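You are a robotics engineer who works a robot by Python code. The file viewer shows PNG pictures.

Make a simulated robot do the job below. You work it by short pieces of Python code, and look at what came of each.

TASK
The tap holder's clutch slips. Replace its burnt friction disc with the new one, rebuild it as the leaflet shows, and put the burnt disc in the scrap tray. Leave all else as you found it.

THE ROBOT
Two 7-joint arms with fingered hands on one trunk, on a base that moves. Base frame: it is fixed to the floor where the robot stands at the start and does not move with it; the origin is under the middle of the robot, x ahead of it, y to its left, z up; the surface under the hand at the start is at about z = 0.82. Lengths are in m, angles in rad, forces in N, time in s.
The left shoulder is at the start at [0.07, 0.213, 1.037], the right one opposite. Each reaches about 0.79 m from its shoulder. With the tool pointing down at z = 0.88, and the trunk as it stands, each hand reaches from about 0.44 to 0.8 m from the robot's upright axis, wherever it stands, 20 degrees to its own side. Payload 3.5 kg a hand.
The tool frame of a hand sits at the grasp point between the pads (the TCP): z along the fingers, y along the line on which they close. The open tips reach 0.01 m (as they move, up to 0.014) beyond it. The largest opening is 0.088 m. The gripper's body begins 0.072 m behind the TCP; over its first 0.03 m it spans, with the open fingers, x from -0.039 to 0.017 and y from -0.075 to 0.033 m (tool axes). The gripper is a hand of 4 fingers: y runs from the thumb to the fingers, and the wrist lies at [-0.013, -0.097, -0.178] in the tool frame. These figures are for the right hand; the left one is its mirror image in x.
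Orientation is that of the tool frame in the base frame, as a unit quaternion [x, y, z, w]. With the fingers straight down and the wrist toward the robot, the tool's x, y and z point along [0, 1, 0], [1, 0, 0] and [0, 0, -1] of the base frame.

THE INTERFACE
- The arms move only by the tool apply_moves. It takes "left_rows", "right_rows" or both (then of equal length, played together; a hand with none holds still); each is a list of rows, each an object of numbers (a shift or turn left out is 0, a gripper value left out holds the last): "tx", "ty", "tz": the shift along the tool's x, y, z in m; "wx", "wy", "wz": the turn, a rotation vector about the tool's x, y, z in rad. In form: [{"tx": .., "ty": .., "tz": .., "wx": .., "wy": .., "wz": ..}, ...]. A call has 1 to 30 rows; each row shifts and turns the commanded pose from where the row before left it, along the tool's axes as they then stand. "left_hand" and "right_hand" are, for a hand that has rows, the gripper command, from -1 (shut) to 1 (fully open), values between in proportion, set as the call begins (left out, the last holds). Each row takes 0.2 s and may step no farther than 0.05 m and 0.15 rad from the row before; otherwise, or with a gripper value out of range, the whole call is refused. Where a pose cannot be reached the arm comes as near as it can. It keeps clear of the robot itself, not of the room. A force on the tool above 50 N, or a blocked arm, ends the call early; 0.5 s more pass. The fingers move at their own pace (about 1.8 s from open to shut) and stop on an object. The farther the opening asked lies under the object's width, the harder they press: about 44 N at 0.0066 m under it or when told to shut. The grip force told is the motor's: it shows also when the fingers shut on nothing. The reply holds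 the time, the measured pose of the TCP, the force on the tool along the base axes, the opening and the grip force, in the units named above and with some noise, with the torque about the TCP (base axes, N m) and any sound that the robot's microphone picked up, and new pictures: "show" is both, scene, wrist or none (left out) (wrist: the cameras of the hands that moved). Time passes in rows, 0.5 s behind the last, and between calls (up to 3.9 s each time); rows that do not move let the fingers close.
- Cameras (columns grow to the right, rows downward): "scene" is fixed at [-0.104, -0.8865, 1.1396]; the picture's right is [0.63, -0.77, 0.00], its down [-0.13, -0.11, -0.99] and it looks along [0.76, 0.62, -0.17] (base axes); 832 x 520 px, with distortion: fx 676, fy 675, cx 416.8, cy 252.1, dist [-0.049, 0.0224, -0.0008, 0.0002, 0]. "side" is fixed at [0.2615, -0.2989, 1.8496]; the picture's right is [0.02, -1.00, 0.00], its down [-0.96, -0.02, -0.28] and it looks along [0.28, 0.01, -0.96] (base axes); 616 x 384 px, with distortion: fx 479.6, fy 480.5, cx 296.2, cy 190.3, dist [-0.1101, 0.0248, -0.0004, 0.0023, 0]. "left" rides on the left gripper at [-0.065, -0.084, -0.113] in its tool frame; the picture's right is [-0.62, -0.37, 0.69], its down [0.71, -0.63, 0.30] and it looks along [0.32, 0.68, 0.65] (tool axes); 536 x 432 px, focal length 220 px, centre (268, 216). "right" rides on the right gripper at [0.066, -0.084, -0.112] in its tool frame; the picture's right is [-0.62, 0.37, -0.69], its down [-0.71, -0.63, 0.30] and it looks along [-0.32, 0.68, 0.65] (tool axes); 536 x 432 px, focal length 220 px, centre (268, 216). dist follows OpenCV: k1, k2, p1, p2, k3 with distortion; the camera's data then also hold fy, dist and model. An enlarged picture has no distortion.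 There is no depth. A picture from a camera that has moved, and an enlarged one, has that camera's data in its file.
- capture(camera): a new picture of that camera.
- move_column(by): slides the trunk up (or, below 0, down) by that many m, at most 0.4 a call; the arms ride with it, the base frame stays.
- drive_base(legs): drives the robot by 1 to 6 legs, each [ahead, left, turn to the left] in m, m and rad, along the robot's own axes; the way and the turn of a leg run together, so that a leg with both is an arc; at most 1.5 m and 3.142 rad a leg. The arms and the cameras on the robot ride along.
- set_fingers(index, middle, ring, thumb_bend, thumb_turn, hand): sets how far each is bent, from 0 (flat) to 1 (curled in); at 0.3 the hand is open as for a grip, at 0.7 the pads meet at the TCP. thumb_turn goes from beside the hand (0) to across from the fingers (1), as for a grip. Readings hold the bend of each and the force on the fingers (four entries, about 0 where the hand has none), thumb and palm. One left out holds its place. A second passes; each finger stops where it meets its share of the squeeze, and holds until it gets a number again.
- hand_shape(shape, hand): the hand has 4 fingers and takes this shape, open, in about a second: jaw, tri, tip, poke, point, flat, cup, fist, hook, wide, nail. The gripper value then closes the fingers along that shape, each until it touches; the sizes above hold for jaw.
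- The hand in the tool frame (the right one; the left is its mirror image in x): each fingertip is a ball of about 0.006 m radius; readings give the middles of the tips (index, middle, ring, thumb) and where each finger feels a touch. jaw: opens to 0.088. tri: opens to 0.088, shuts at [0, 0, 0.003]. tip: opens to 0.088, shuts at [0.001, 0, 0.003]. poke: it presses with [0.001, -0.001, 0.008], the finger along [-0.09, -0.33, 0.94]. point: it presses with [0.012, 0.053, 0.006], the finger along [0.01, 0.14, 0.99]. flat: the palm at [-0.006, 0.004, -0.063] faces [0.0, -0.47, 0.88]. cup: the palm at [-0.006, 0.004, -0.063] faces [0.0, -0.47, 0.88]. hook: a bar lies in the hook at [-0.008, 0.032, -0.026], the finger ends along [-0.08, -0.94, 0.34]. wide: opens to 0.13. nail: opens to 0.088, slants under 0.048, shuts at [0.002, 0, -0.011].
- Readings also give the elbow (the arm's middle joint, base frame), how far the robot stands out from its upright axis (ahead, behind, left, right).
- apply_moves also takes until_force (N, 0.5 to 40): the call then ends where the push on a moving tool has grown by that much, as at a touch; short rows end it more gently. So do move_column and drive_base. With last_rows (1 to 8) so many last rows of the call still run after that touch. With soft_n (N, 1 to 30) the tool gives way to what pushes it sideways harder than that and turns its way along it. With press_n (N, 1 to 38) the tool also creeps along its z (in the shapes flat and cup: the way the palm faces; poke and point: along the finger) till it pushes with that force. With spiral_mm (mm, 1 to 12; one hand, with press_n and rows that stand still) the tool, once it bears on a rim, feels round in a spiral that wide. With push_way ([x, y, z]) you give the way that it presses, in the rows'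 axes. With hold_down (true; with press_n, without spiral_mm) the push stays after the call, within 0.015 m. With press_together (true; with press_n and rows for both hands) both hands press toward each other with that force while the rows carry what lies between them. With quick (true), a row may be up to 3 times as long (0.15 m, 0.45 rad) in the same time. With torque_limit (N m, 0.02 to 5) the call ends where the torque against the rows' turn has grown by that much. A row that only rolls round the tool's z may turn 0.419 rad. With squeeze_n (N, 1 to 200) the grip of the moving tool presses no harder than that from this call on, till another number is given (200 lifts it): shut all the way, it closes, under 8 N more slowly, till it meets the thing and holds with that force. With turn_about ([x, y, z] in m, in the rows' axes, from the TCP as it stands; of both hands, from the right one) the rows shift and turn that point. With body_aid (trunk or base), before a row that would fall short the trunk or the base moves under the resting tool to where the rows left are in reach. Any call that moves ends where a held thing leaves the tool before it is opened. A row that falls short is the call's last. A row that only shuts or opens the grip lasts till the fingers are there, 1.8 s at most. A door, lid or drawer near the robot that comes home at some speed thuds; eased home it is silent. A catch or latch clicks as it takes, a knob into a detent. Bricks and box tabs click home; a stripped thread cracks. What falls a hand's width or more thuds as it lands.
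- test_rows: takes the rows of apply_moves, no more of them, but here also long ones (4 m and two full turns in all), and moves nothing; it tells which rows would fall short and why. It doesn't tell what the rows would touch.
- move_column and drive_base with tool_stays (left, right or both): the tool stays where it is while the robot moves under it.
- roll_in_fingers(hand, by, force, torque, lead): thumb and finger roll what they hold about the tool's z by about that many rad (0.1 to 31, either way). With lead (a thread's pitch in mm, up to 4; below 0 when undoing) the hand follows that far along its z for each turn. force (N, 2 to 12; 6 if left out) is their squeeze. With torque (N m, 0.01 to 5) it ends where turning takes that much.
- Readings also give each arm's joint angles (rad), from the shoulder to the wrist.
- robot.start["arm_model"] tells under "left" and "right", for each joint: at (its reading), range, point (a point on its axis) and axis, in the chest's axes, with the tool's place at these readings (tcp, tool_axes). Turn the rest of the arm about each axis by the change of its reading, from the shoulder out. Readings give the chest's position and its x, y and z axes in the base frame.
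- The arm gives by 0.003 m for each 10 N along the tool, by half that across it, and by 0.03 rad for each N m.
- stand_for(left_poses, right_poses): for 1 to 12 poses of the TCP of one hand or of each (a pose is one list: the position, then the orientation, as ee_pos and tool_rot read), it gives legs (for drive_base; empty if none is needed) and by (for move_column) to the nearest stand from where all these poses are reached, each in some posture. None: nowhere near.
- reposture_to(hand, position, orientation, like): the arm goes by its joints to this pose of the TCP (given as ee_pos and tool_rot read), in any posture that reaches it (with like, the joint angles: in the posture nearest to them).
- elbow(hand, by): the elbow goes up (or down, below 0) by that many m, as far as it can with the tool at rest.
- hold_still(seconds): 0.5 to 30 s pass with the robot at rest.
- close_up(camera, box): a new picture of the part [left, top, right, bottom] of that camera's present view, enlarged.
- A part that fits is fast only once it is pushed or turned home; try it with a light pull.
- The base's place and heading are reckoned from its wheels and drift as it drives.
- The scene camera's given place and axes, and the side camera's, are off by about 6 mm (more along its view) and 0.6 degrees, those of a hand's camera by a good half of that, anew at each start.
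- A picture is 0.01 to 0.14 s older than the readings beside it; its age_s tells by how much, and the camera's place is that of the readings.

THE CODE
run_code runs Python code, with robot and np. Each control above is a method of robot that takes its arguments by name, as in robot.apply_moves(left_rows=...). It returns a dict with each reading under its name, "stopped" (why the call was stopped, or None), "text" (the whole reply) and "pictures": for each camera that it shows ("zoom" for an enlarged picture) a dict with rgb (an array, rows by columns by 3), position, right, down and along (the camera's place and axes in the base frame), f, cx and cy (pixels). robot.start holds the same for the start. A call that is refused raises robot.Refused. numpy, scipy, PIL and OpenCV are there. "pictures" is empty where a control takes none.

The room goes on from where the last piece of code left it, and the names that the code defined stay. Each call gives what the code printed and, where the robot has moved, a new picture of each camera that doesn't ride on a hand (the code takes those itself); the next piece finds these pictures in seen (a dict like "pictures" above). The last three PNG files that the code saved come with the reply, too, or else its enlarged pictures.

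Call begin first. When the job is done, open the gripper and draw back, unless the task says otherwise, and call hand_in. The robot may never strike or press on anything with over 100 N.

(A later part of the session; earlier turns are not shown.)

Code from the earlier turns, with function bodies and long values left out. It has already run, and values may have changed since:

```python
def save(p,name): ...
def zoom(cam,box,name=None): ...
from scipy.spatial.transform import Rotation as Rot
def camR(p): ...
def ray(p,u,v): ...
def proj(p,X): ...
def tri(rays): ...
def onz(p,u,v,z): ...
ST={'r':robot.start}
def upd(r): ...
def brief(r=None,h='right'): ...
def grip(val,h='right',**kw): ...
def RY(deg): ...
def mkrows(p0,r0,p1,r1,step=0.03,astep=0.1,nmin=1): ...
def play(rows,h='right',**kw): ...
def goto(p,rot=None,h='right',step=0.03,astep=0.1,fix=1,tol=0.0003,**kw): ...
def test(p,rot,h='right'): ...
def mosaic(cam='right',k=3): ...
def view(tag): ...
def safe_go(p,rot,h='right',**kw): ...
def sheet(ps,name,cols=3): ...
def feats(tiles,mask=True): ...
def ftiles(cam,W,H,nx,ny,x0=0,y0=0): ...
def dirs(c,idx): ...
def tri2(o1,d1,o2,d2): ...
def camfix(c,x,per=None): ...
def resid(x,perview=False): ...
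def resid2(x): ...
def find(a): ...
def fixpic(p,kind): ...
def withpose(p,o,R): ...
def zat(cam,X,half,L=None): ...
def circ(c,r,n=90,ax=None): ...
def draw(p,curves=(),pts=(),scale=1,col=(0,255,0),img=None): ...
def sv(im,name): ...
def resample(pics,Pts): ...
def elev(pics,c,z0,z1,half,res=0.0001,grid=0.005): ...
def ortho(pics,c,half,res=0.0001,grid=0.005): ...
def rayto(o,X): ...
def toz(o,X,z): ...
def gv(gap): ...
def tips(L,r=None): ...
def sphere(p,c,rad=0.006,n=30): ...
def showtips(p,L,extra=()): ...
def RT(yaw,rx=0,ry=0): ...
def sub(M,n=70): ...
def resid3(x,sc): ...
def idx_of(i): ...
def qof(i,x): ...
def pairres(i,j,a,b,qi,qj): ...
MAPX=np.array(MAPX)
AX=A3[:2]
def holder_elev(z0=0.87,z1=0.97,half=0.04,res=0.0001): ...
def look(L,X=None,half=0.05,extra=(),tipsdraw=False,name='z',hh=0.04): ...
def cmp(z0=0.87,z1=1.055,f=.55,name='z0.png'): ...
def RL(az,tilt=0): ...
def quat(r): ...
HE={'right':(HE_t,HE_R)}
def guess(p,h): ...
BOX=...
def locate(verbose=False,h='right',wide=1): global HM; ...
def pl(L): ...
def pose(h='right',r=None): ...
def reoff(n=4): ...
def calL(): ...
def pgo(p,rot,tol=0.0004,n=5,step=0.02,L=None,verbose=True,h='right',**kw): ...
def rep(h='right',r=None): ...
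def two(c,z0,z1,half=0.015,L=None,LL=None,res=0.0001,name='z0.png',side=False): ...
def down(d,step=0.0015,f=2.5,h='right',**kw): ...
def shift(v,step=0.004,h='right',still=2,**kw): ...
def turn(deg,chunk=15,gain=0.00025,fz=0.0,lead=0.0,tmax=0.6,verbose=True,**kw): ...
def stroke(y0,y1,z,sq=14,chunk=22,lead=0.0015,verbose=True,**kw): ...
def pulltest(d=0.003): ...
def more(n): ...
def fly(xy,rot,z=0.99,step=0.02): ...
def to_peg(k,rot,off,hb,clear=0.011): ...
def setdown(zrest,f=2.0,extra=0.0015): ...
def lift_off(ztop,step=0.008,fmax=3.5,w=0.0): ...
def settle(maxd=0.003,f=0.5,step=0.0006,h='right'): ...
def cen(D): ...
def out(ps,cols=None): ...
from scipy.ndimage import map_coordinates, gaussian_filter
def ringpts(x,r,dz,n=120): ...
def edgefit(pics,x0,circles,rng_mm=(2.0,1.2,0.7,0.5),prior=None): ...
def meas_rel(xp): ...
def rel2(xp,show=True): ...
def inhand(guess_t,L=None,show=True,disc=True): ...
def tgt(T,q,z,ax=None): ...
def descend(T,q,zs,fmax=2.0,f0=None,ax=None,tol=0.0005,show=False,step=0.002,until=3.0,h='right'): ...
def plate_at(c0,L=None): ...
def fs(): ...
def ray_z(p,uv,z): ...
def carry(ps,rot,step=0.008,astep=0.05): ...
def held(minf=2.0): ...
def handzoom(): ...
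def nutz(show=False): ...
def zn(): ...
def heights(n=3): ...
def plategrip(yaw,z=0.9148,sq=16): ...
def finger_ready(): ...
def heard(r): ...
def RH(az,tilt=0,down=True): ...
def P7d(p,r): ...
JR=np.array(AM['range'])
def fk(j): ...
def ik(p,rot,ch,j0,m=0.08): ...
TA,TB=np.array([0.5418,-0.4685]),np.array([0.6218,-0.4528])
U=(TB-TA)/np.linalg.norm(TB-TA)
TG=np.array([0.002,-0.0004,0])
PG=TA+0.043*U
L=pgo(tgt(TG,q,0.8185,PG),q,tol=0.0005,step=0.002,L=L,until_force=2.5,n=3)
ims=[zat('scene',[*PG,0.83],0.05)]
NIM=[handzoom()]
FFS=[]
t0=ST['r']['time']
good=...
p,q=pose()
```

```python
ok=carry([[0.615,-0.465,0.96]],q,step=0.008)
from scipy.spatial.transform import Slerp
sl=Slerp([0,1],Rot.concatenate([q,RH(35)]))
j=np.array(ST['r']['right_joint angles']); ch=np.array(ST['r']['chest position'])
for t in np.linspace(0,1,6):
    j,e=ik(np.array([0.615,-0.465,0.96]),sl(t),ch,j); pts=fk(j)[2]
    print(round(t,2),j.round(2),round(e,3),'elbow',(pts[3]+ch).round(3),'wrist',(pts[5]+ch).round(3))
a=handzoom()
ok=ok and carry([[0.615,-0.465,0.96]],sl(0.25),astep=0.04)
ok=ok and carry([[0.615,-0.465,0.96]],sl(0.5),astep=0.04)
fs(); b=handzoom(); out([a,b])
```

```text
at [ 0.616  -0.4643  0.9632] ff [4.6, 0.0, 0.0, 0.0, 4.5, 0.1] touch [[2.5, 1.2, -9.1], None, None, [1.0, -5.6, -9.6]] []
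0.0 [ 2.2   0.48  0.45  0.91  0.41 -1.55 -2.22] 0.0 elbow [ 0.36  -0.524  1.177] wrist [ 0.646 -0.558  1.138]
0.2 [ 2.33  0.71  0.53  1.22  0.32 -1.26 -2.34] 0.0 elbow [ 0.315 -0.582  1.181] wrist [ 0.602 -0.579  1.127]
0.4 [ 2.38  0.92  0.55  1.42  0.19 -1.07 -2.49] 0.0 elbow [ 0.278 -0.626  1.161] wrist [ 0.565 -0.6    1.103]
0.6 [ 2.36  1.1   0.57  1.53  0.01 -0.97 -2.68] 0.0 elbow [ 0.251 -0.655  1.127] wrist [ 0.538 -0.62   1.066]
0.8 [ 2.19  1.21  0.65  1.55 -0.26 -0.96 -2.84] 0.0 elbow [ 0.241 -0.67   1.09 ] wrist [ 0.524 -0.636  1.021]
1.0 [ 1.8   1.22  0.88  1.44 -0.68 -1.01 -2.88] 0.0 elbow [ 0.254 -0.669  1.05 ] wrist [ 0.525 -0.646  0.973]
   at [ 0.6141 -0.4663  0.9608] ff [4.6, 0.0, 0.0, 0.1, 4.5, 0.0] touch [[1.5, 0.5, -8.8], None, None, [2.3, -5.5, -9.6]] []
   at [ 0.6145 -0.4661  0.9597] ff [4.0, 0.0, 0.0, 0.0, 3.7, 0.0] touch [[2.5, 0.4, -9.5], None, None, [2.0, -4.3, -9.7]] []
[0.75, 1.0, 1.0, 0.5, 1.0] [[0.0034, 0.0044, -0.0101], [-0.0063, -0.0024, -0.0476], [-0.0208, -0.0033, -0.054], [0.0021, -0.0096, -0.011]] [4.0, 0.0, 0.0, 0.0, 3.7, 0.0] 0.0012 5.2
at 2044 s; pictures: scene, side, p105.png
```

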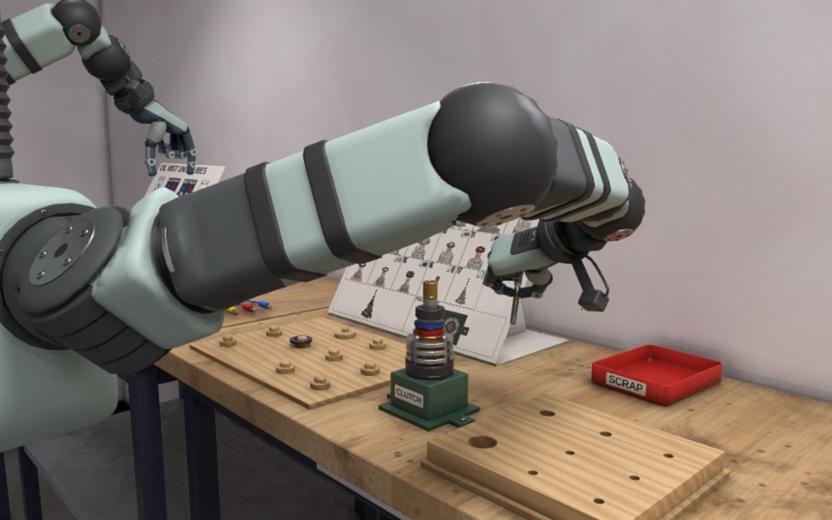

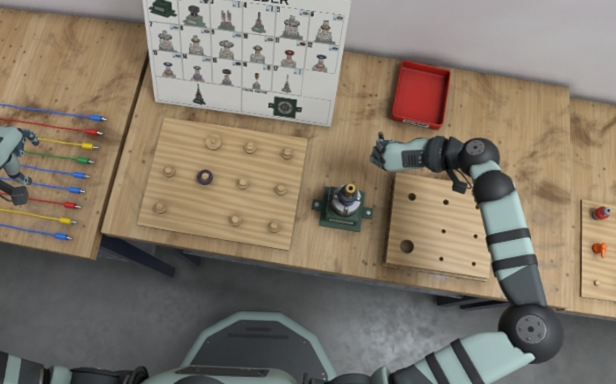

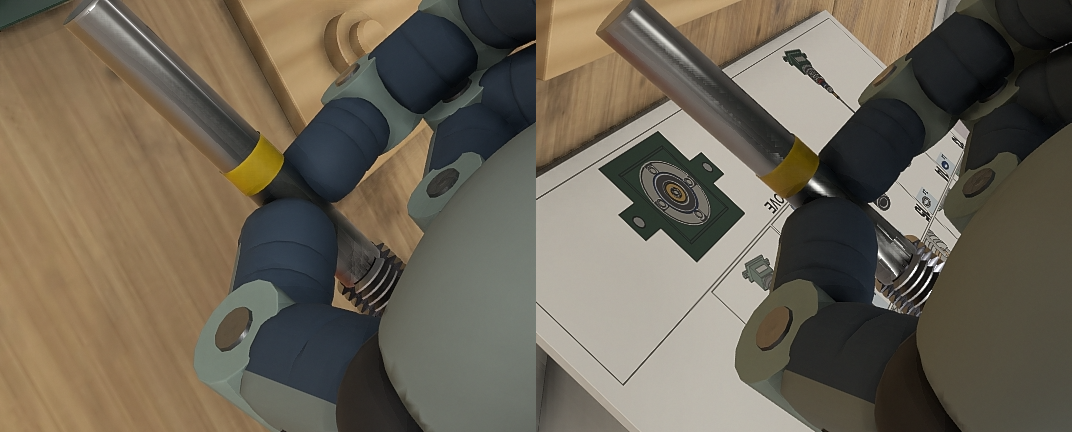

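```python
p,qq=pose(); X=p+qq.apply([0.005,-0.0025,-0.0085])
a=zat('scene',X,0.06); b=zat('side',X,0.06); c=zat('left',X,0.06); out([a,b,c],2)
```

```text
at 2044 s; pictures: p106.png
```

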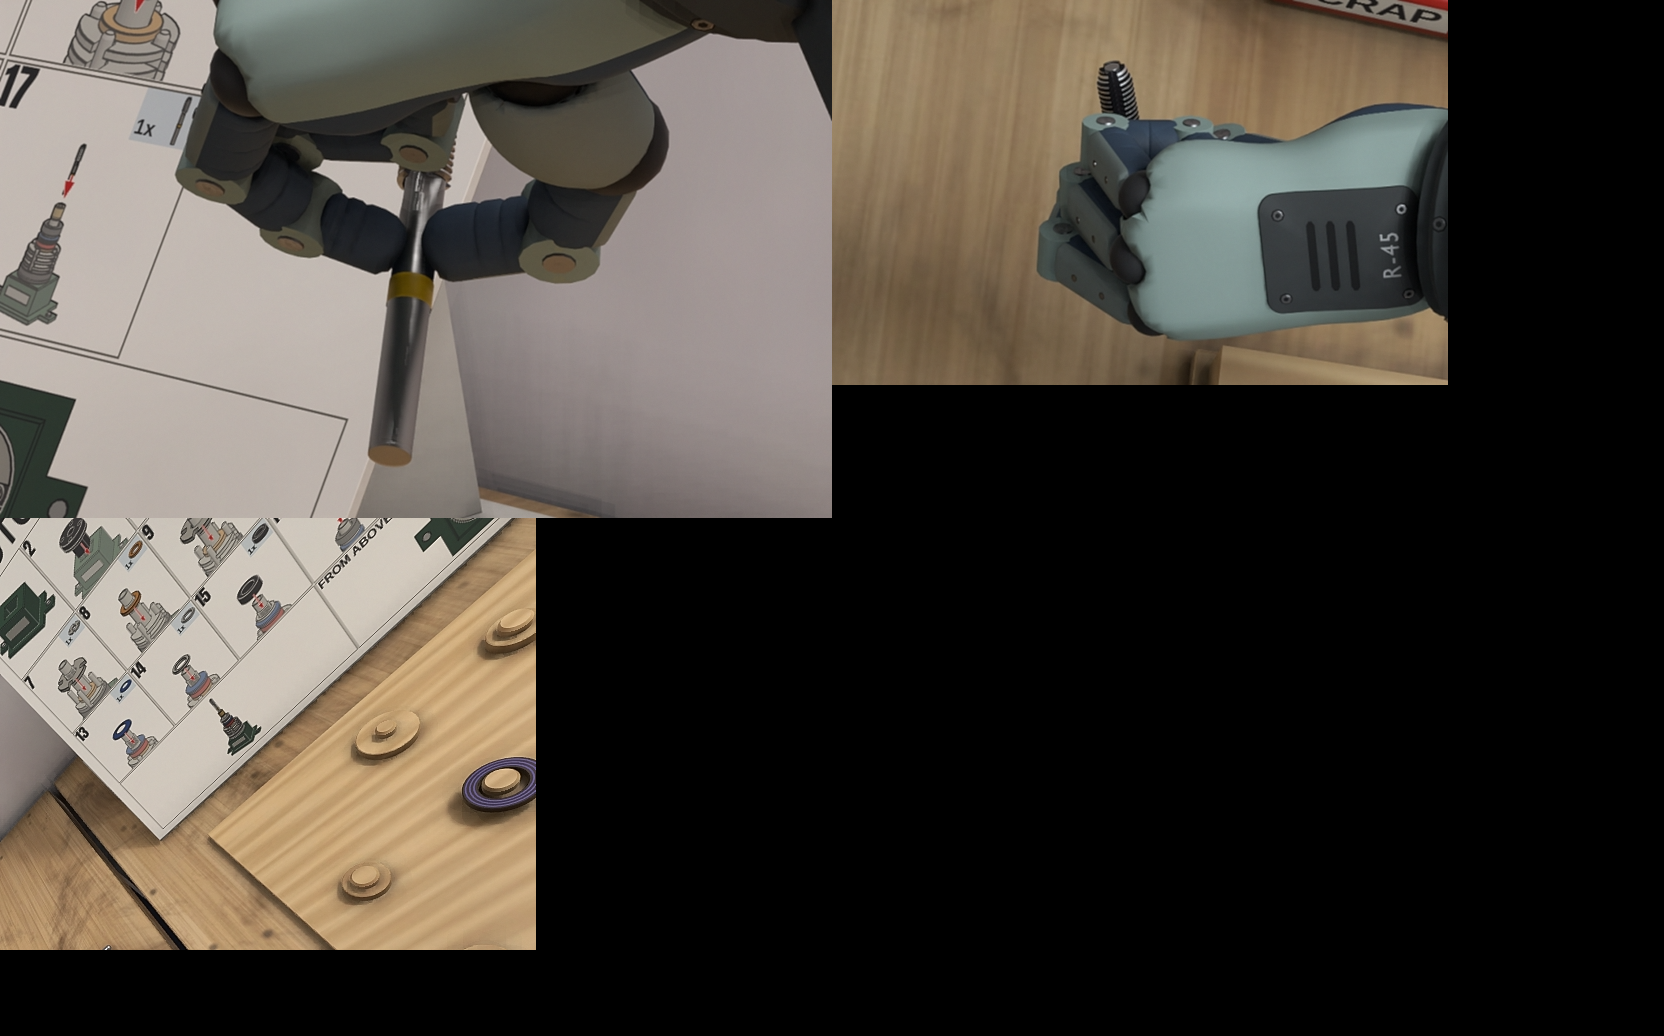

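```python
ok=carry([[0.615,-0.465,0.96]],sl(0.75),astep=0.05)
ok=ok and carry([[0.615,-0.465,0.96]],sl(1.0),astep=0.05)
fs(); print(ST['r']['right_joint angles'])
p,qq=pose(); X=p+qq.apply([0.005,-0.0025,-0.0085])
a=zat('scene',X,0.07); b=handzoom(); out([a,b])
print(test([0.60,-0.45,1.05],RH(35))); print(test([AX[0],AX[1],1.05],RH(40)))
```

```text
at [ 0.6158 -0.4631  0.9596] ff [4.9, 0.0, 0.0, 0.0, 4.7, 0.1] touch [[1.4, 1.3, -9.5], None, None, [2.2, -5.5, -9.9]] []
   at [ 0.6152 -0.464   0.9593] ff [4.8, 0.1, 0.0, 0.0, 4.5, 0.1] touch [[2.7, 0.4, -8.7], None, None, [1.9, -5.1, -10.1]] []
[0.75, 1.0, 1.0, 0.5, 1.0] [[0.0034, 0.0044, -0.0101], [-0.0063, -0.0024, -0.0476], [-0.0208, -0.0033, -0.054], [0.0021, -0.0096, -0.011]] [4.8, 0.1, 0.0, 0.0, 4.5, 0.1] 0.0016 4.8
[1.831, 1.229, 0.866, 1.48, -0.656, -0.99, -2.899]
every row is in reach
right fingertips at the last pose, as now bent (base frame): [[0.587, -0.453, 1.048], [0.56, -0.48, 1.058], [0.556, -0.485, 1.072], [0.595, -0.465, 1.049]]
every row is in reach
right fingertips at the last pose, as now bent (base frame): [[0.508, -0.407, 1.047], [0.483, -0.437, 1.058], [0.48, -0.442, 1.072], [0.517, -0.419, 1.049]]
at 2049 s; pictures: scene, side, p107.png
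```

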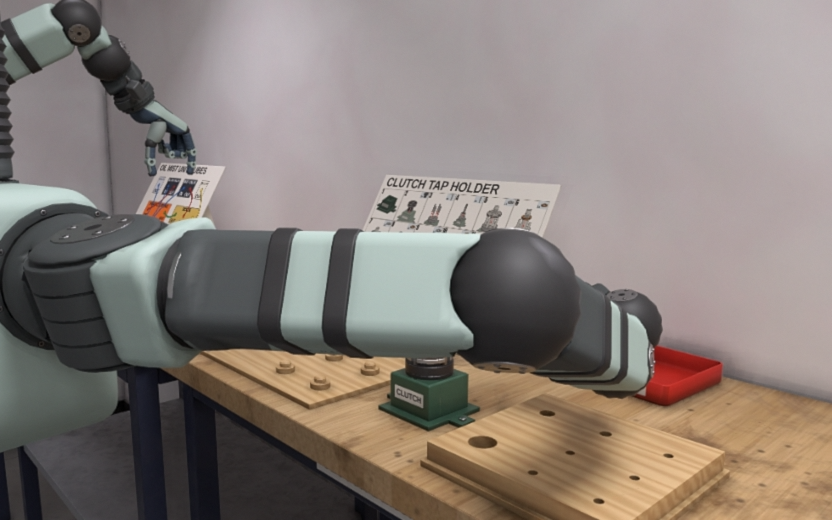

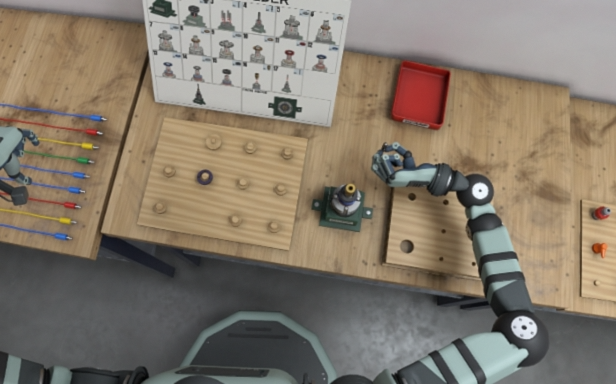

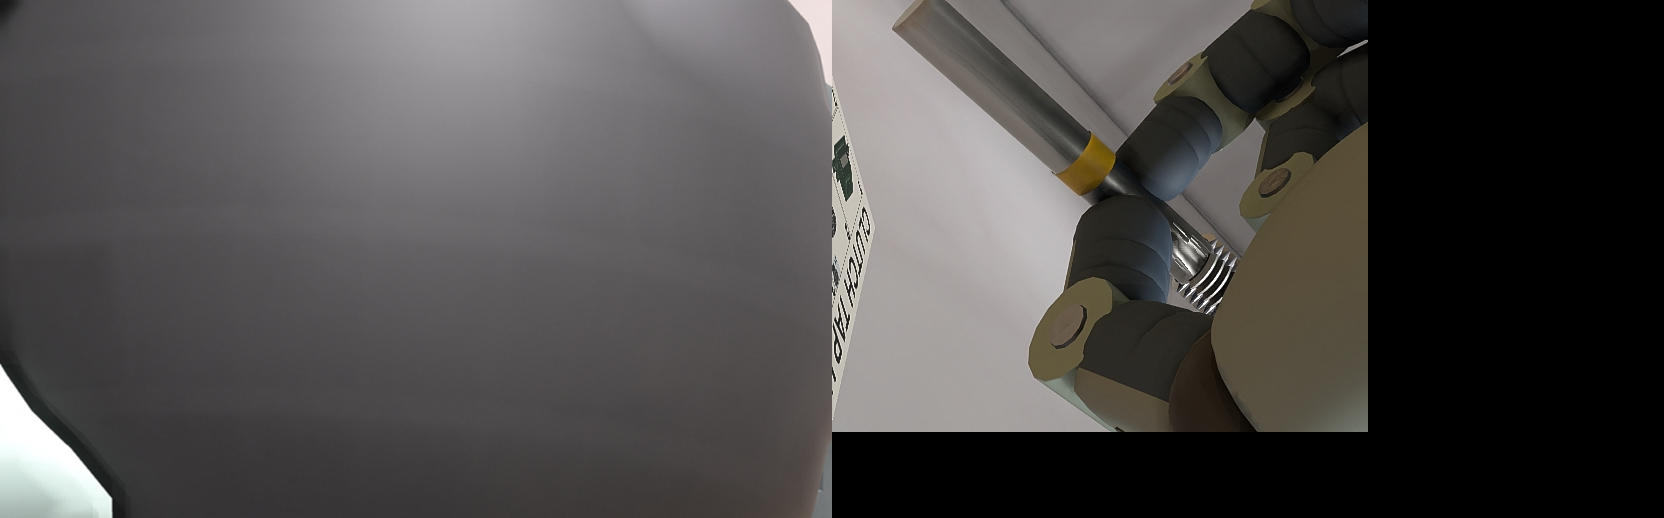

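```python
for n,v in list(globals().items()):
    if isinstance(v,dict) and v.get('h')=='left' and 'p' in v:
        print(n,v['p'],(v['r']).as_matrix().round(2).tolist(),v['o'],v['n'])
print(HE['left'][0],HE['left'][1].as_matrix().round(3)); print(HE['right'][0],HE['right'][1].as_matrix().round(3))
print(BOX)
print(MAPX.shape, MAPX.min(0), MAPX.max(0))
a=robot.capture(camera='left')['pictures']['left']; b=robot.capture(camera='right')['pictures']['right']; out([a,b])
```

```text
LL [ 0.5209 -0.3998  0.945 ] [[0.0, 1.0, -0.0], [0.26, -0.0, -0.97], [-0.97, 0.0, -0.26]] [ 0.4403 -0.3067  1.0358] 106
[-0.0641 -0.0804 -0.1133] [[-0.617  0.717  0.325]
 [-0.369 -0.628  0.685]
 [ 0.695  0.303  0.652]]
[ 0.0615 -0.082  -0.1138] [[-0.619 -0.714 -0.329]
 [ 0.37  -0.634  0.679]
 [-0.693  0.298  0.656]]
{'right': ([0, 0, 179, 144], [179, 0, 357, 144], [0, 144, 179, 288], [179, 144, 357, 288], [0, 288, 179, 432], [179, 288, 357, 432]), 'left': ([357, 0, 536, 144], [179, 0, 357, 144], [357, 144, 536, 288], [179, 144, 357, 288], [357, 288, 536, 432], [179, 288, 357, 432])}
(6476, 3) [ 0.3265 -1.34    0.8004] [0.9456 0.4315 1.0811]
at 2049 s; pictures: p108.png
```

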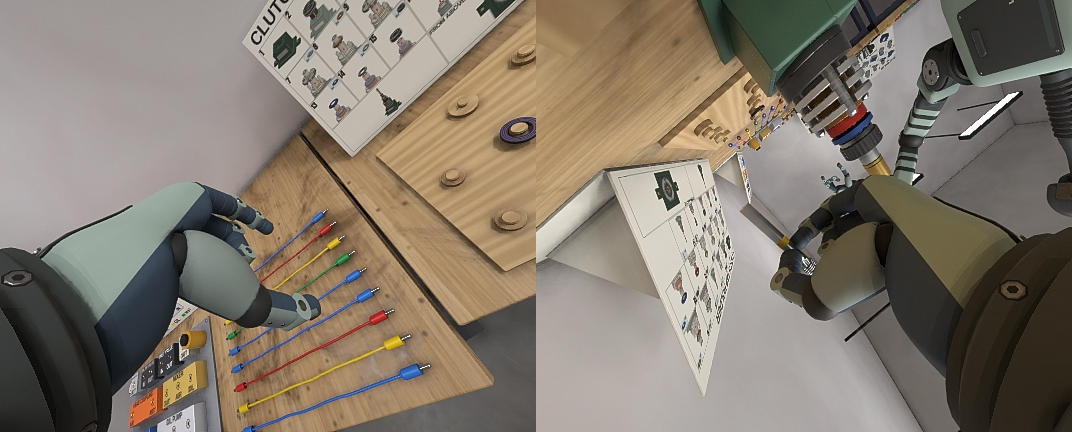

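```python
C=np.array([0.5204,-0.4031,0.9825])
def camview(p,rot,X,h='left'):
    o=p+rot.apply(HE[h][0]); R=(rot*HE[h][1]).as_matrix(); c=(np.array(X)-o)@R
    d=np.array(X)-o
    return o.round(3),(np.array([268,216])+220*c[:2]/c[2]).round(0),round(np.degrees(np.arctan2(d[1],d[0]))),round(np.degrees(np.arctan2(d[2],np.hypot(*d[:2])))),round(np.linalg.norm(d),3)
for name,p,rot in [('RY-30',[0.465,-0.296,0.93],RY(-30)),('RY-45',[0.46,-0.30,0.93],RY(-45)),('RT-30',[0.46,-0.30,0.95],RT(-30,-20,0)),('RL-60',[0.43,-0.32,0.93],RL(-60,15)),('RL-45',[0.44,-0.31,0.93],RL(-45,15)),('RL-30',[0.46,-0.30,0.93],RL(-30,15))]:
    p=np.array(p); print(name,camview(p,rot,C),camview(p,rot,C+[0,0,0.06])[1],test(p,rot,'left').split('\n')[0])
```

```text
RY-30 (array([ 0.363, -0.311,  1.043]), array([235.,  86.]), -30, -18, np.float64(0.192)) [152.  14.] every row is in reach
RY-45 (array([ 0.358, -0.288,  1.043]), array([207., 120.]), -35, -17, np.float64(0.208)) [128.  67.] every row is in reach
RT-30 (array([ 0.329, -0.298,  1.029]), array([278., 132.]), -29, -12, np.float64(0.223)) [224.  86.] every row is in reach
RL-60 (array([ 0.314, -0.28 ,  1.021]), array([387., 194.]), -31, -9, np.float64(0.244)) [435. 136.] left hand would fall short: row 6, 7, 8, 9, 10, 11 (row 6: joint 4 at its end (1 is at the shoulder); short by 0.031 m and 0.087 rad; another posture of the arm reaches the last pose; with body_aid the robot looks for a place from which the rows are in reach)
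RL-45 (array([ 0.317, -0.301,  1.021]), array([430., 226.]), -27, -10, np.float64(0.23)) [495. 162.] left hand would fall short: row 6, 7, 8, 9, 10, 11 (row 6: joint 4 at its end (1 is at the shoulder); short by 0.046 m and 0.14 rad; the last pose is in reach with the trunk moved by -0.2 m; with body_aid the robot looks for a place from which the rows are in reach)
RL-30 (array([ 0.339, -0.323,  1.021]), array([486., 275.]), -24, -11, np.float64(0.202)) [592. 199.] left hand would fall short: row 5, 6, 7, 8, 9, 10, 11 (row 5: joint 4 at its end (1 is at the shoulder); short by 0.008 m and 0.017 rad; no clear posture reaches the last pose from here; it does with the base -0.1 m ahead and 0.0 to the left; it does with the tool turned by [-0.122, 0.07, -0.506] rad about the base axes; with body_aid the robot looks for a place from which the rows are in reach)
at 2049 s; pictures: scene, side
```

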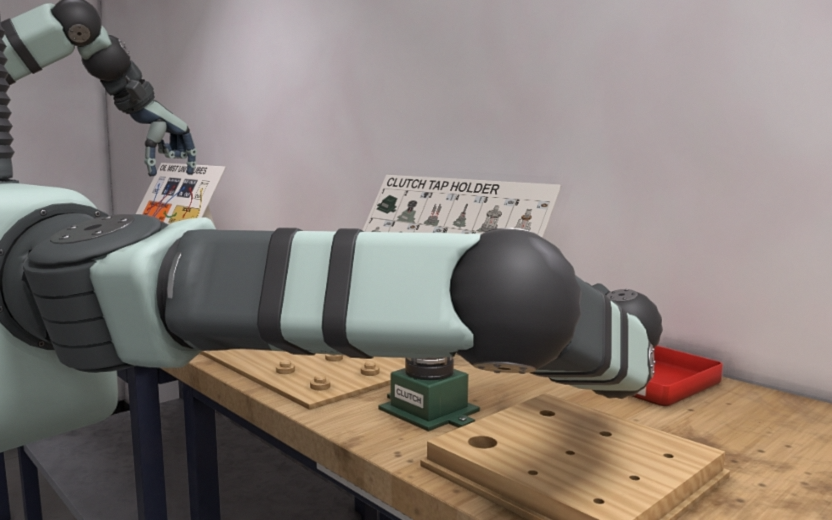

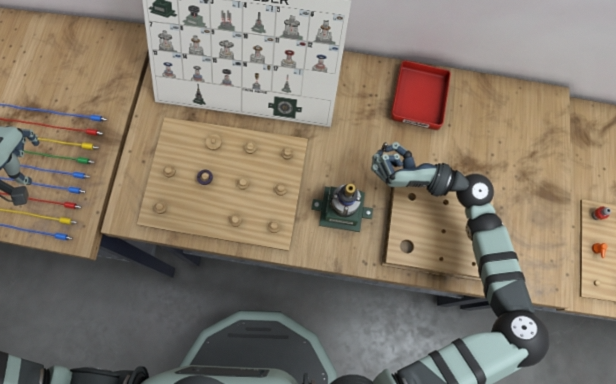

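```python
qL=RT(-30,-10,0)
print(camview(np.array([0.465,-0.296,0.94]),qL,C))
r=safe_go([0.47,-0.20,1.03],qL,'left',fix=0,step=0.04); rep('left'); held()
r=safe_go([0.465,-0.296,0.94],qL,'left',fix=0,step=0.025); rep('left'); held()
LL=locate(True,'left',wide=2)
a=robot.capture(camera='left')['pictures']['left']; b=handzoom(); out([a,b])
```

```text
(array([ 0.347, -0.302,  1.038]), array([260., 108.]), -30, -15, np.float64(0.208))
  l stop=None pos=[ 0.4698 -0.2011  1.0309] F=[-0.3, 0.5, -0.4] T=[0.03, 0.03, -0.03] gap=0.0575 gf=0.1 ff=[0.0, 0.1, 0.1, 0.1, 0.0, 0.0]
     touch None ["left joints allow a turn about the tool's z of: [3.142, -1.571]"]
   at [ 0.6158 -0.4645  0.9597] ff [4.8, 0.1, 0.1, 0.0, 4.7, 0.0] touch [[2.0, 0.5, -8.4], None, None, [1.4, -5.2, -9.9]] []
  l stop=None pos=[ 0.4678 -0.2945  0.9397] F=[-0.3, -0.2, -1.2] T=[0.01, -0.01, 0.0] gap=0.0575 gf=0.1 ff=[0.0, 0.0, 0.1, 0.0, 0.0, 0.0]
     touch None ["left joints allow a turn about the tool's z of: [2.618, -0.524]"]
   at [ 0.6158 -0.4642  0.9599] ff [4.9, 0.0, 0.0, 0.1, 4.5, 0.0] touch [[1.8, 1.6, -8.8], None, None, [2.1, -4.8, -9.2]] []
  loc n 289 tcp [ 0.466  -0.2956  0.9385] rot [  0.19  -9.89 -30.22] read [ 0.4678 -0.2945  0.9397] F [-0.3, -0.2, -1.2]
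at 2054 s; pictures: scene, side, p109.png
```

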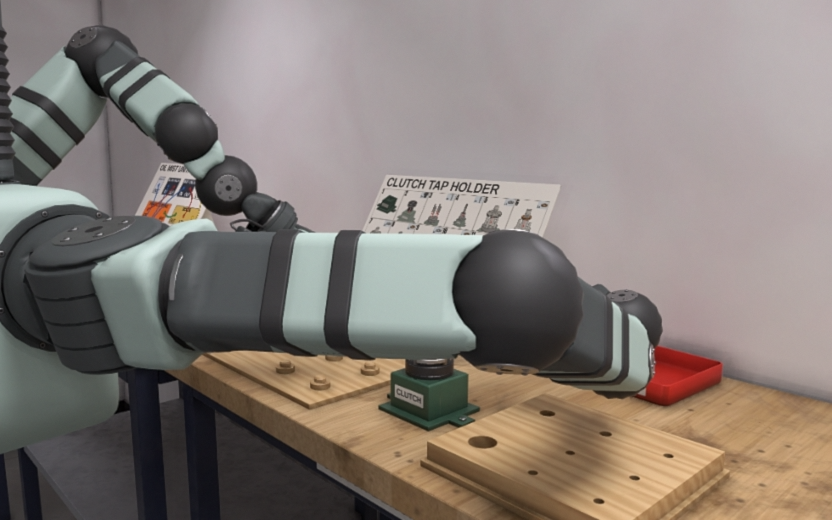

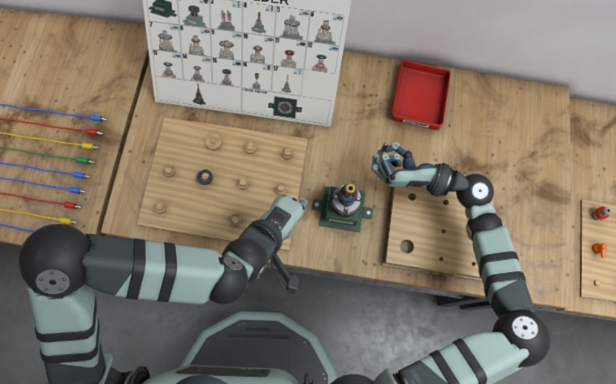

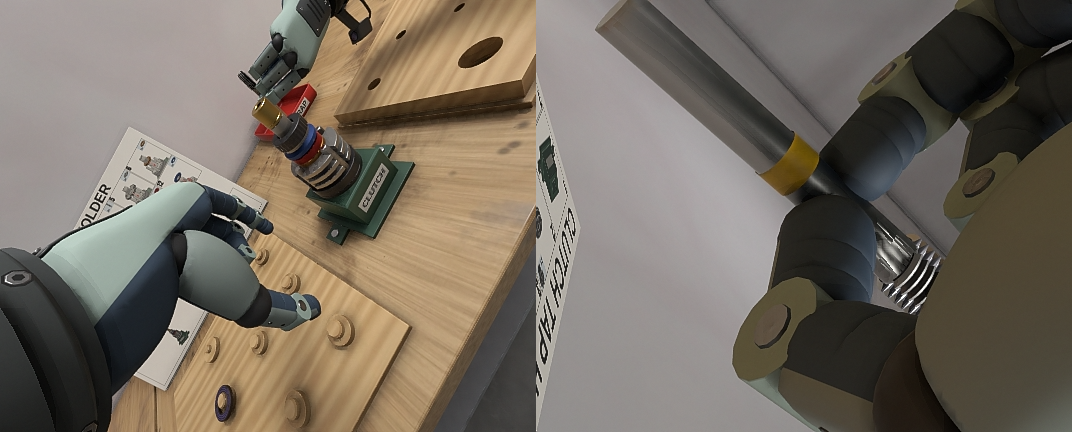

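```python
TT=np.array([0.045,-0.0025,-0.009])   # tail centre in tool frame (first guess)
qI=RH(42)
ok=carry([[0.612,-0.463,1.05]],RH(35),step=0.01)
t=tgt(TT,qI,1.002,C); print(t)
ok=ok and carry([(t+[0.612,-0.463,1.05])/2,t],qI,step=0.008)
fs(); print(ST['r']['right_joint angles'])
LL=locate(True,'left'); L=locate(True,wide=2)
two(C,0.965,1.05,0.02,L,LL)
```

```text
at [ 0.611  -0.4641  1.0491] ff [4.8, 0.0, 0.1, 0.0, 4.7, 0.0] touch [[2.7, 1.6, -9.1], None, None, [3.3, -5.1, -10.2]] []
[ 0.5254 -0.3952  1.047 ]
   at [ 0.5684 -0.4287  1.0504] ff [5.0, 0.0, 0.1, 0.0, 4.5, 0.1] touch [[1.6, 1.2, -9.1], None, None, [2.5, -5.1, -9.8]] []
   at [ 0.5269 -0.3934  1.0456] ff [5.0, 0.0, 0.0, 0.0, 4.6, 0.1] touch [[1.5, 1.7, -9.1], None, None, [2.1, -5.1, -10.3]] []
[0.75, 1.0, 1.0, 0.5, 1.0] [[0.0029, 0.0046, -0.0109], [-0.0063, -0.0024, -0.0476], [-0.0208, -0.0033, -0.054], [0.0015, -0.0103, -0.0117]] [5.0, 0.0, 0.0, 0.0, 4.6, 0.1] 0.002 5.0
[2.602, 1.401, 0.478, 1.96, -0.244, -0.899, -2.979]
  loc n 297 tcp [ 0.466  -0.2955  0.9386] rot [  0.2   -9.89 -30.26] read [ 0.4678 -0.2949  0.9398] F [0.2, -0.1, 0.7]
  loc n 165 tcp [ 0.5236 -0.3944  1.0444] rot [-89.89   0.24 131.84] read [ 0.5269 -0.3934  1.0456] F [-0.4, -0.7, -0.2]
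  right dir [ 0.6126 -0.7904] elev 9.9
  right dir [ 0.979  -0.2038] elev -10.4
  right dir [-0.5085 -0.8611] elev 8.2
at 2061 s; pictures: scene, side, z0.png
```

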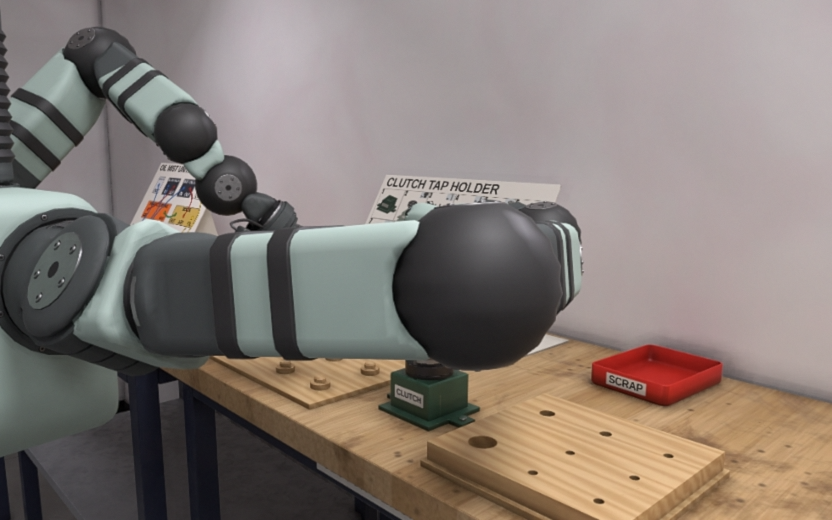

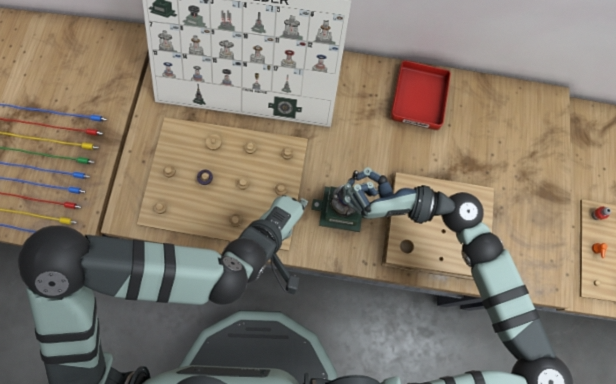

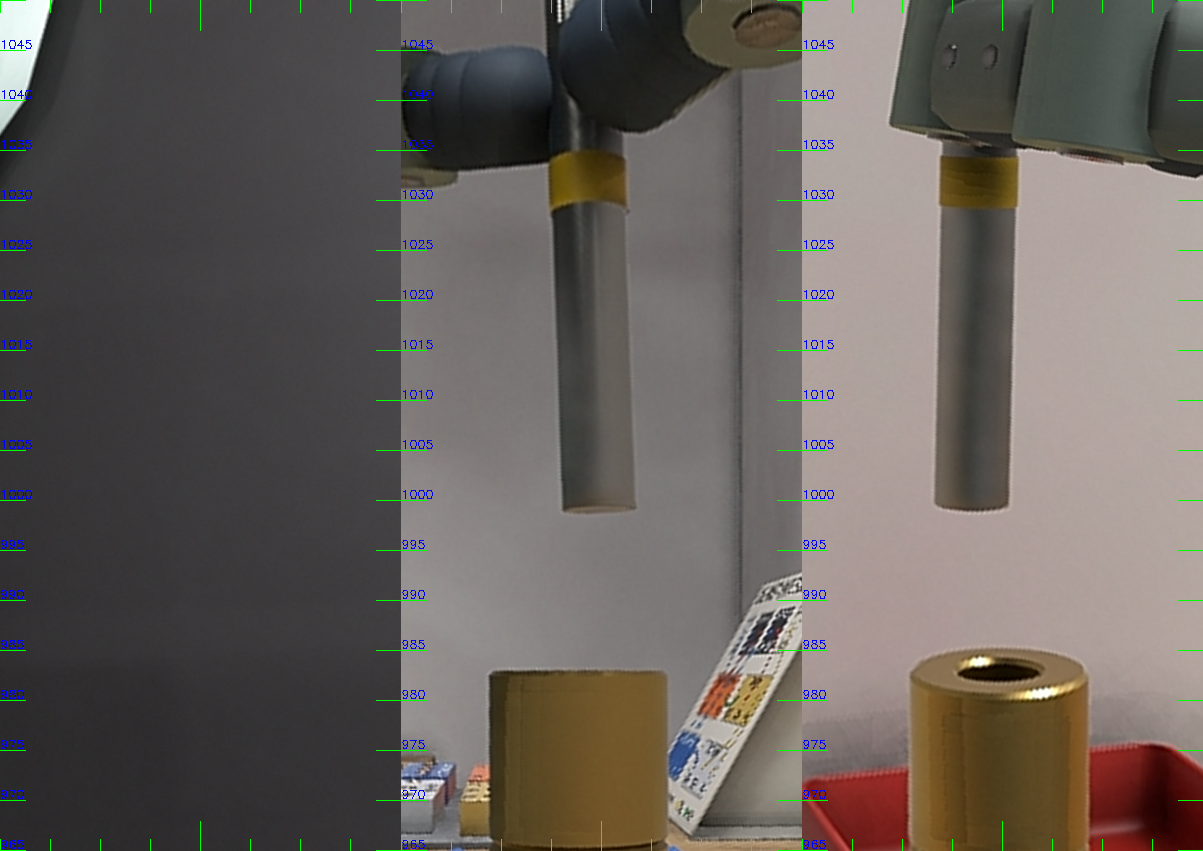

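```python
def movetail(d,w=(0,0,0),step=0.003,still=1,**kw):
    p,q=pose(); tail=p+q.apply(TT); q1=Rot.from_rotvec(np.radians(w))*q; p1=tail+np.array(d)-q1.apply(TT)
    rows=mkrows(p,q,p1,q1,step,0.03)
    t=robot.test_rows(right_rows=rows[:30])['text'].split('\n')[0]
    if 'every row' not in t: print('NOT',t); return None
    r=play(rows+[{}]*still,**kw); held(); return r
def lr(z0,z1,half=0.015,res=0.00007,name='z0.png'):
    global L,LL
    L=locate(wide=2); LL=locate(h='left')
    X=np.r_[C[:2],(z0+z1)/2]; hh=max((z1-z0)*0.85,half*1.3)
    ims=[elev([zat('right',X,hh,L)],C,z0,z1,half,res),elev([zat('left',X,hh,LL)],C,z0,z1,half,res)]
    sheet(ims,name,2); A=[]
    for o in (L['o'],LL['o']):
        d=X-o; d[2]=0; d/=np.linalg.norm(d); A.append(np.cross(d,[0,0,1])[:2])
    print('A',np.array(A).round(3).tolist(),'w',ims[0].shape,'n',L['n'],LL['n'],'joints',ST['r']['right_joint angles'])
    return np.array(A),ims
r=movetail([-0.00246,-0.00174,-0.011],[0,2,4])
A,ims=lr(0.968,1.028)
```

```text
at [ 0.5237 -0.3957  1.0342] ff [5.0, 0.0, 0.1, 0.1, 4.6, 0.1] touch [[2.6, 1.0, -9.0], None, None, [1.5, -5.5, -9.5]] []
A [[0.986, -0.168], [-0.508, -0.861]] w (858, 429, 3) n 125 303 joints [2.51, 1.361, 0.497, 1.904, -0.344, -0.988, -2.92]
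at 2062 s; pictures: scene, side, z0.png
```

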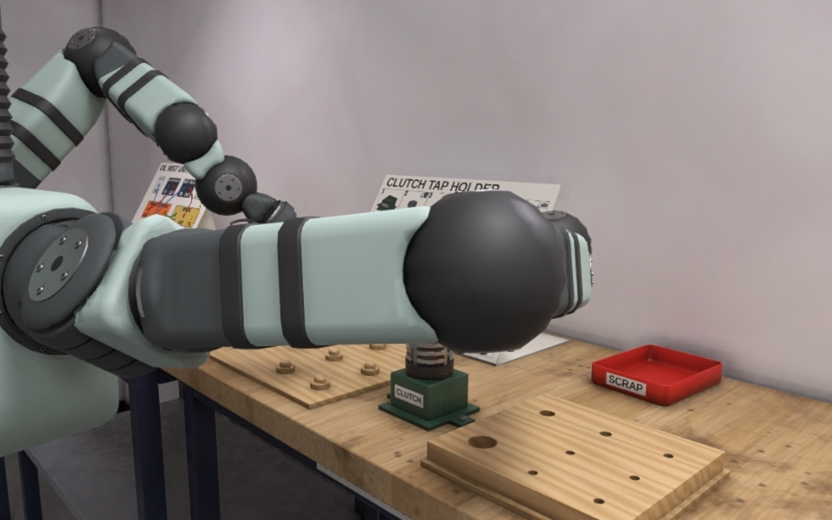

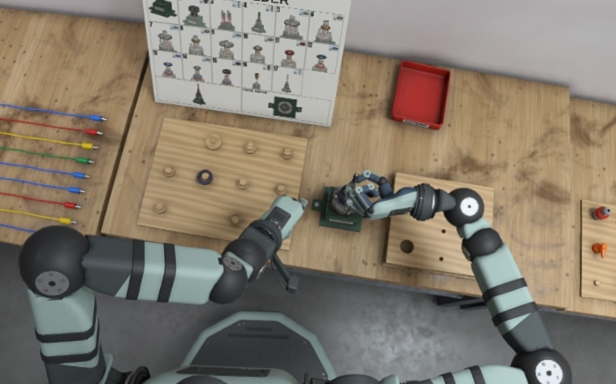

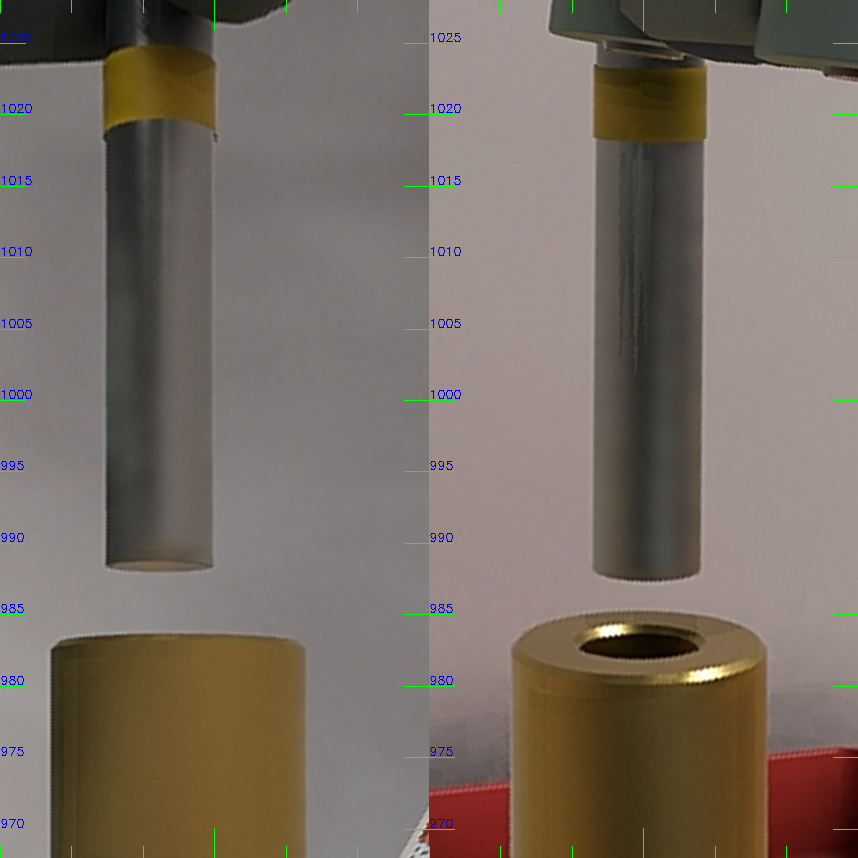

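```python
def meas(ims,A,z1,ztail,res=0.00007):
    o=[]
    for im in ims:
        g=gaussian_filter(im.astype(float),(1,1,0))
        def edges(za,zb,w,c0=None,span=60):
            a=int((z1-zb)/res); b=int((z1-za)/res); pr=g[a:b].mean(0); d=np.linalg.norm(np.gradient(pr,axis=0),axis=1); d[:30]=0; d[-30:]=0
            best=(0,0,0)
            for ww in range(int(w/res*0.94),int(w/res*1.06)+1):
                s=np.sqrt(d[:-ww]*d[ww:]); k=s.argmax()
                if s[k]>best[0]: best=(s[k],k+ww/2,ww)
            return best[1]*res*1000,best[2]*res*1000
        c=edges(0.975,0.980,0.0178); t=edges(ztail+0.002,ztail+0.008,0.0075)
        print('  collet',np.round(c,2),'tail',np.round(t,2)); o.append(t[0]-c[0])
    d=np.linalg.solve(A,o); print('  offset mm',d.round(2)); return d/1000
meas(ims,A,1.028,0.988)
r=movetail([0.00125,-0.00016,-0.003],step=0.0015,until_force=3)
A,ims=lr(0.968,1.028); d=meas(ims,A,1.028,0.986)
```

```text
collet [12.42 17.85] tail [11.13  7.42]
  collet [14.73 17.71] tail [15.22  7.49]
  offset mm [-1.28  0.19]
   at [ 0.5238 -0.3965  1.0322] ff [4.9, 0.0, 0.0, 0.1, 4.6, 0.0] touch [[1.9, 0.7, -9.0], None, None, [2.1, -5.4, -10.5]] []
A [[0.987, -0.162], [-0.508, -0.861]] w (858, 429, 3) n 133 297 joints [2.498, 1.356, 0.497, 1.899, -0.354, -0.988, -2.922]
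  collet [12.36 17.85] tail [12.    7.49]
  collet [14.73 17.71] tail [15.26  7.56]
  offset mm [-0.41 -0.36]
at 2063 s; pictures: scene, side, z0.png
```

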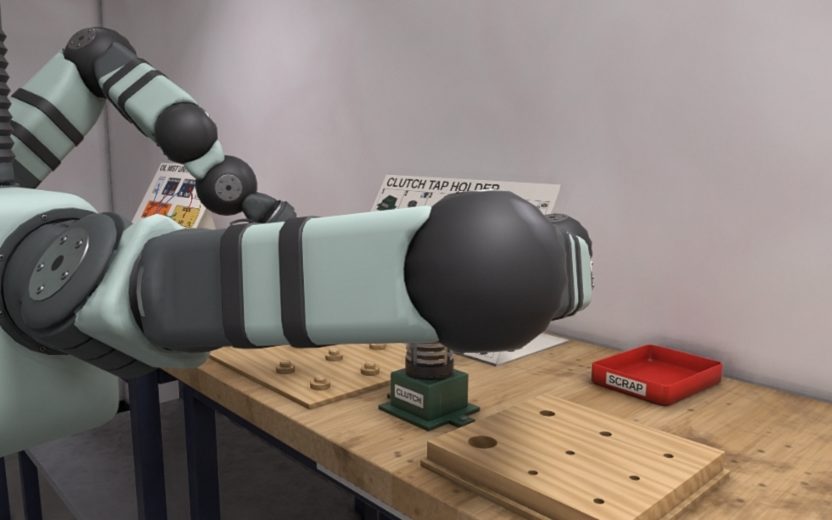

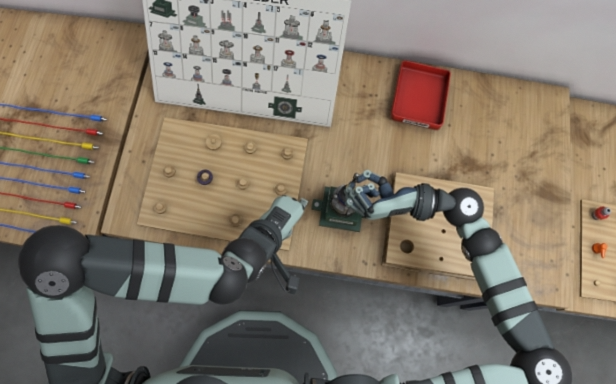

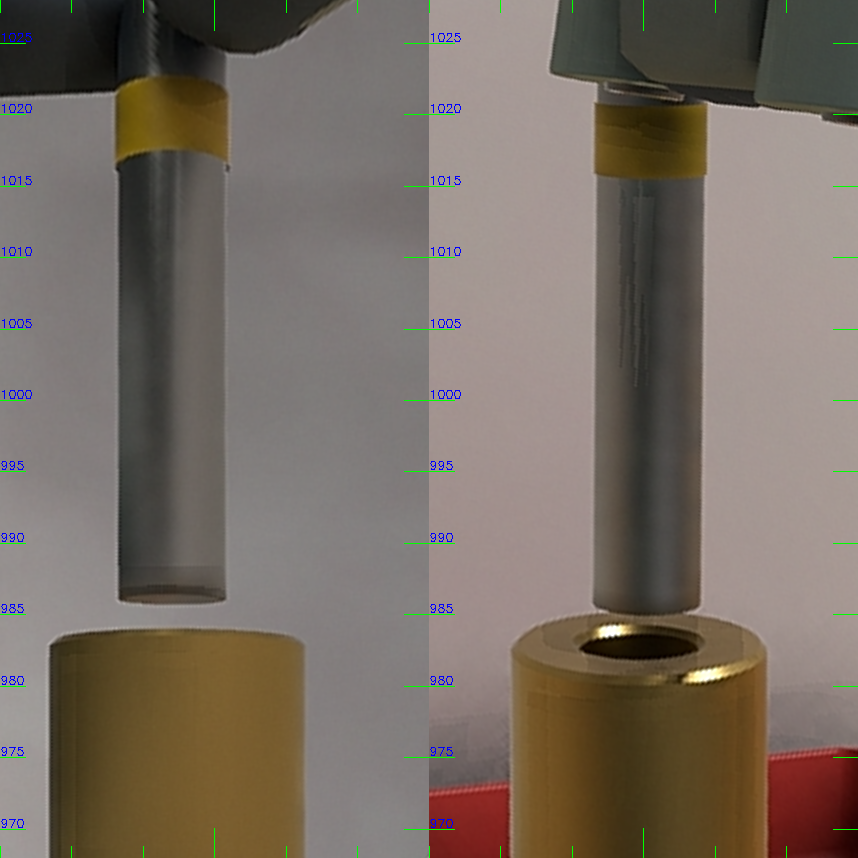

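```python
r=movetail([-d[0],-d[1],-0.0015],step=0.001,until_force=2.5)
A,ims=lr(0.968,1.028); d=meas(ims,A,1.028,0.985)
f0=np.array(play([{}]*4)['right_mean force']); print(f0)
```

```text
at [ 0.524  -0.3962  1.0303] ff [4.8, 0.1, 0.0, 0.0, 4.6, 0.1] touch [[1.9, 0.9, -9.4], None, None, [1.9, -3.7, -9.7]] []
A [[0.987, -0.159], [-0.508, -0.861]] w (858, 429, 3) n 117 286 joints [2.491, 1.353, 0.497, 1.901, -0.36, -0.984, -2.925]
  collet [12.5  17.85] tail [12.32  7.42]
  collet [14.73 17.71] tail [14.38  7.49]
  offset mm [-0.1   0.47]
[-0.03 -0.22 -0.31]
at 2065 s; pictures: scene, side, z0.png
```

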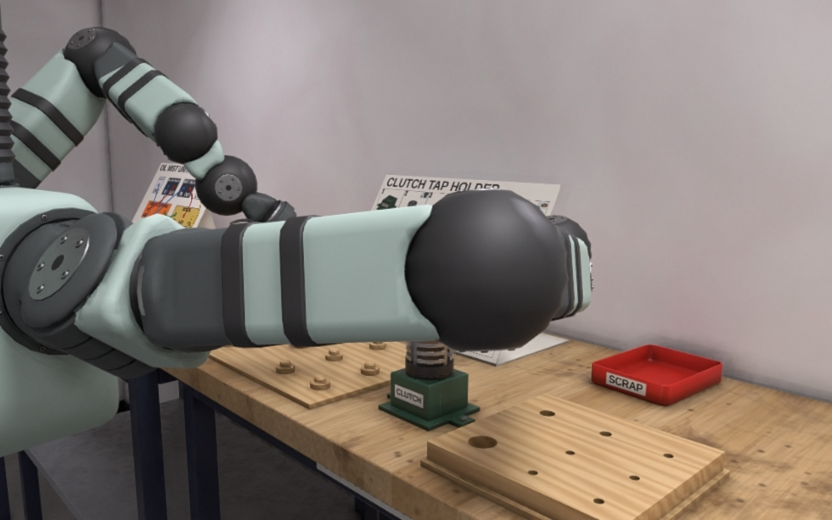

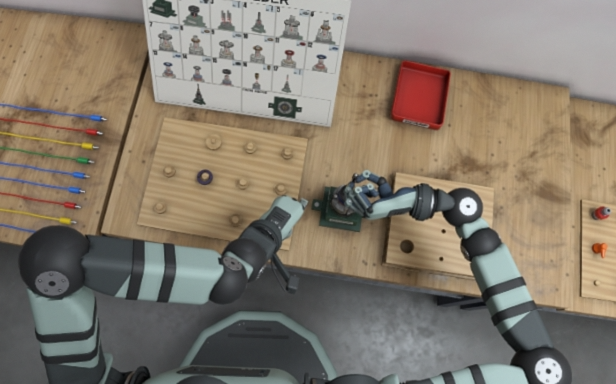

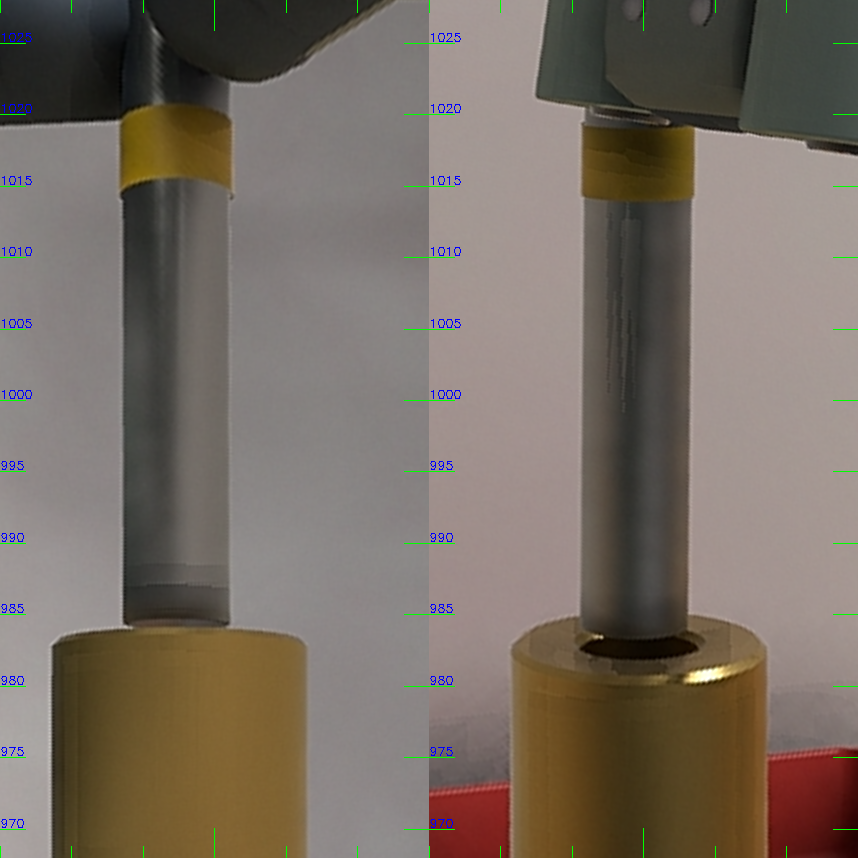

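```python
r=shift([0.0001,-0.0003,-0.004],step=0.001,still=0,until_force=2.0); print(r['stopped'])
r=play([{}]*4); print(np.array(r['right_mean force'])-f0); held()
A,ims=lr(0.968,1.028); d=meas(ims,A,1.028,0.985)
```

```text
None
[-0.01  0.22  0.1 ]
   at [ 0.5267 -0.3958  1.0258] ff [5.0, 0.0, 0.0, 0.0, 4.6, 0.1] touch [[2.5, 0.9, -8.8], None, None, [2.6, -5.2, -9.8]] []
A [[0.989, -0.149], [-0.508, -0.861]] w (858, 429, 3) n 110 296 joints [2.475, 1.347, 0.496, 1.894, -0.374, -0.986, -2.93]
  collet [12.6  17.78] tail [13.16  7.42]
  collet [14.7  17.78] tail [14.45  7.49]
  offset mm [ 0.56 -0.05]
at 2067 s; pictures: scene, side, z0.png
```

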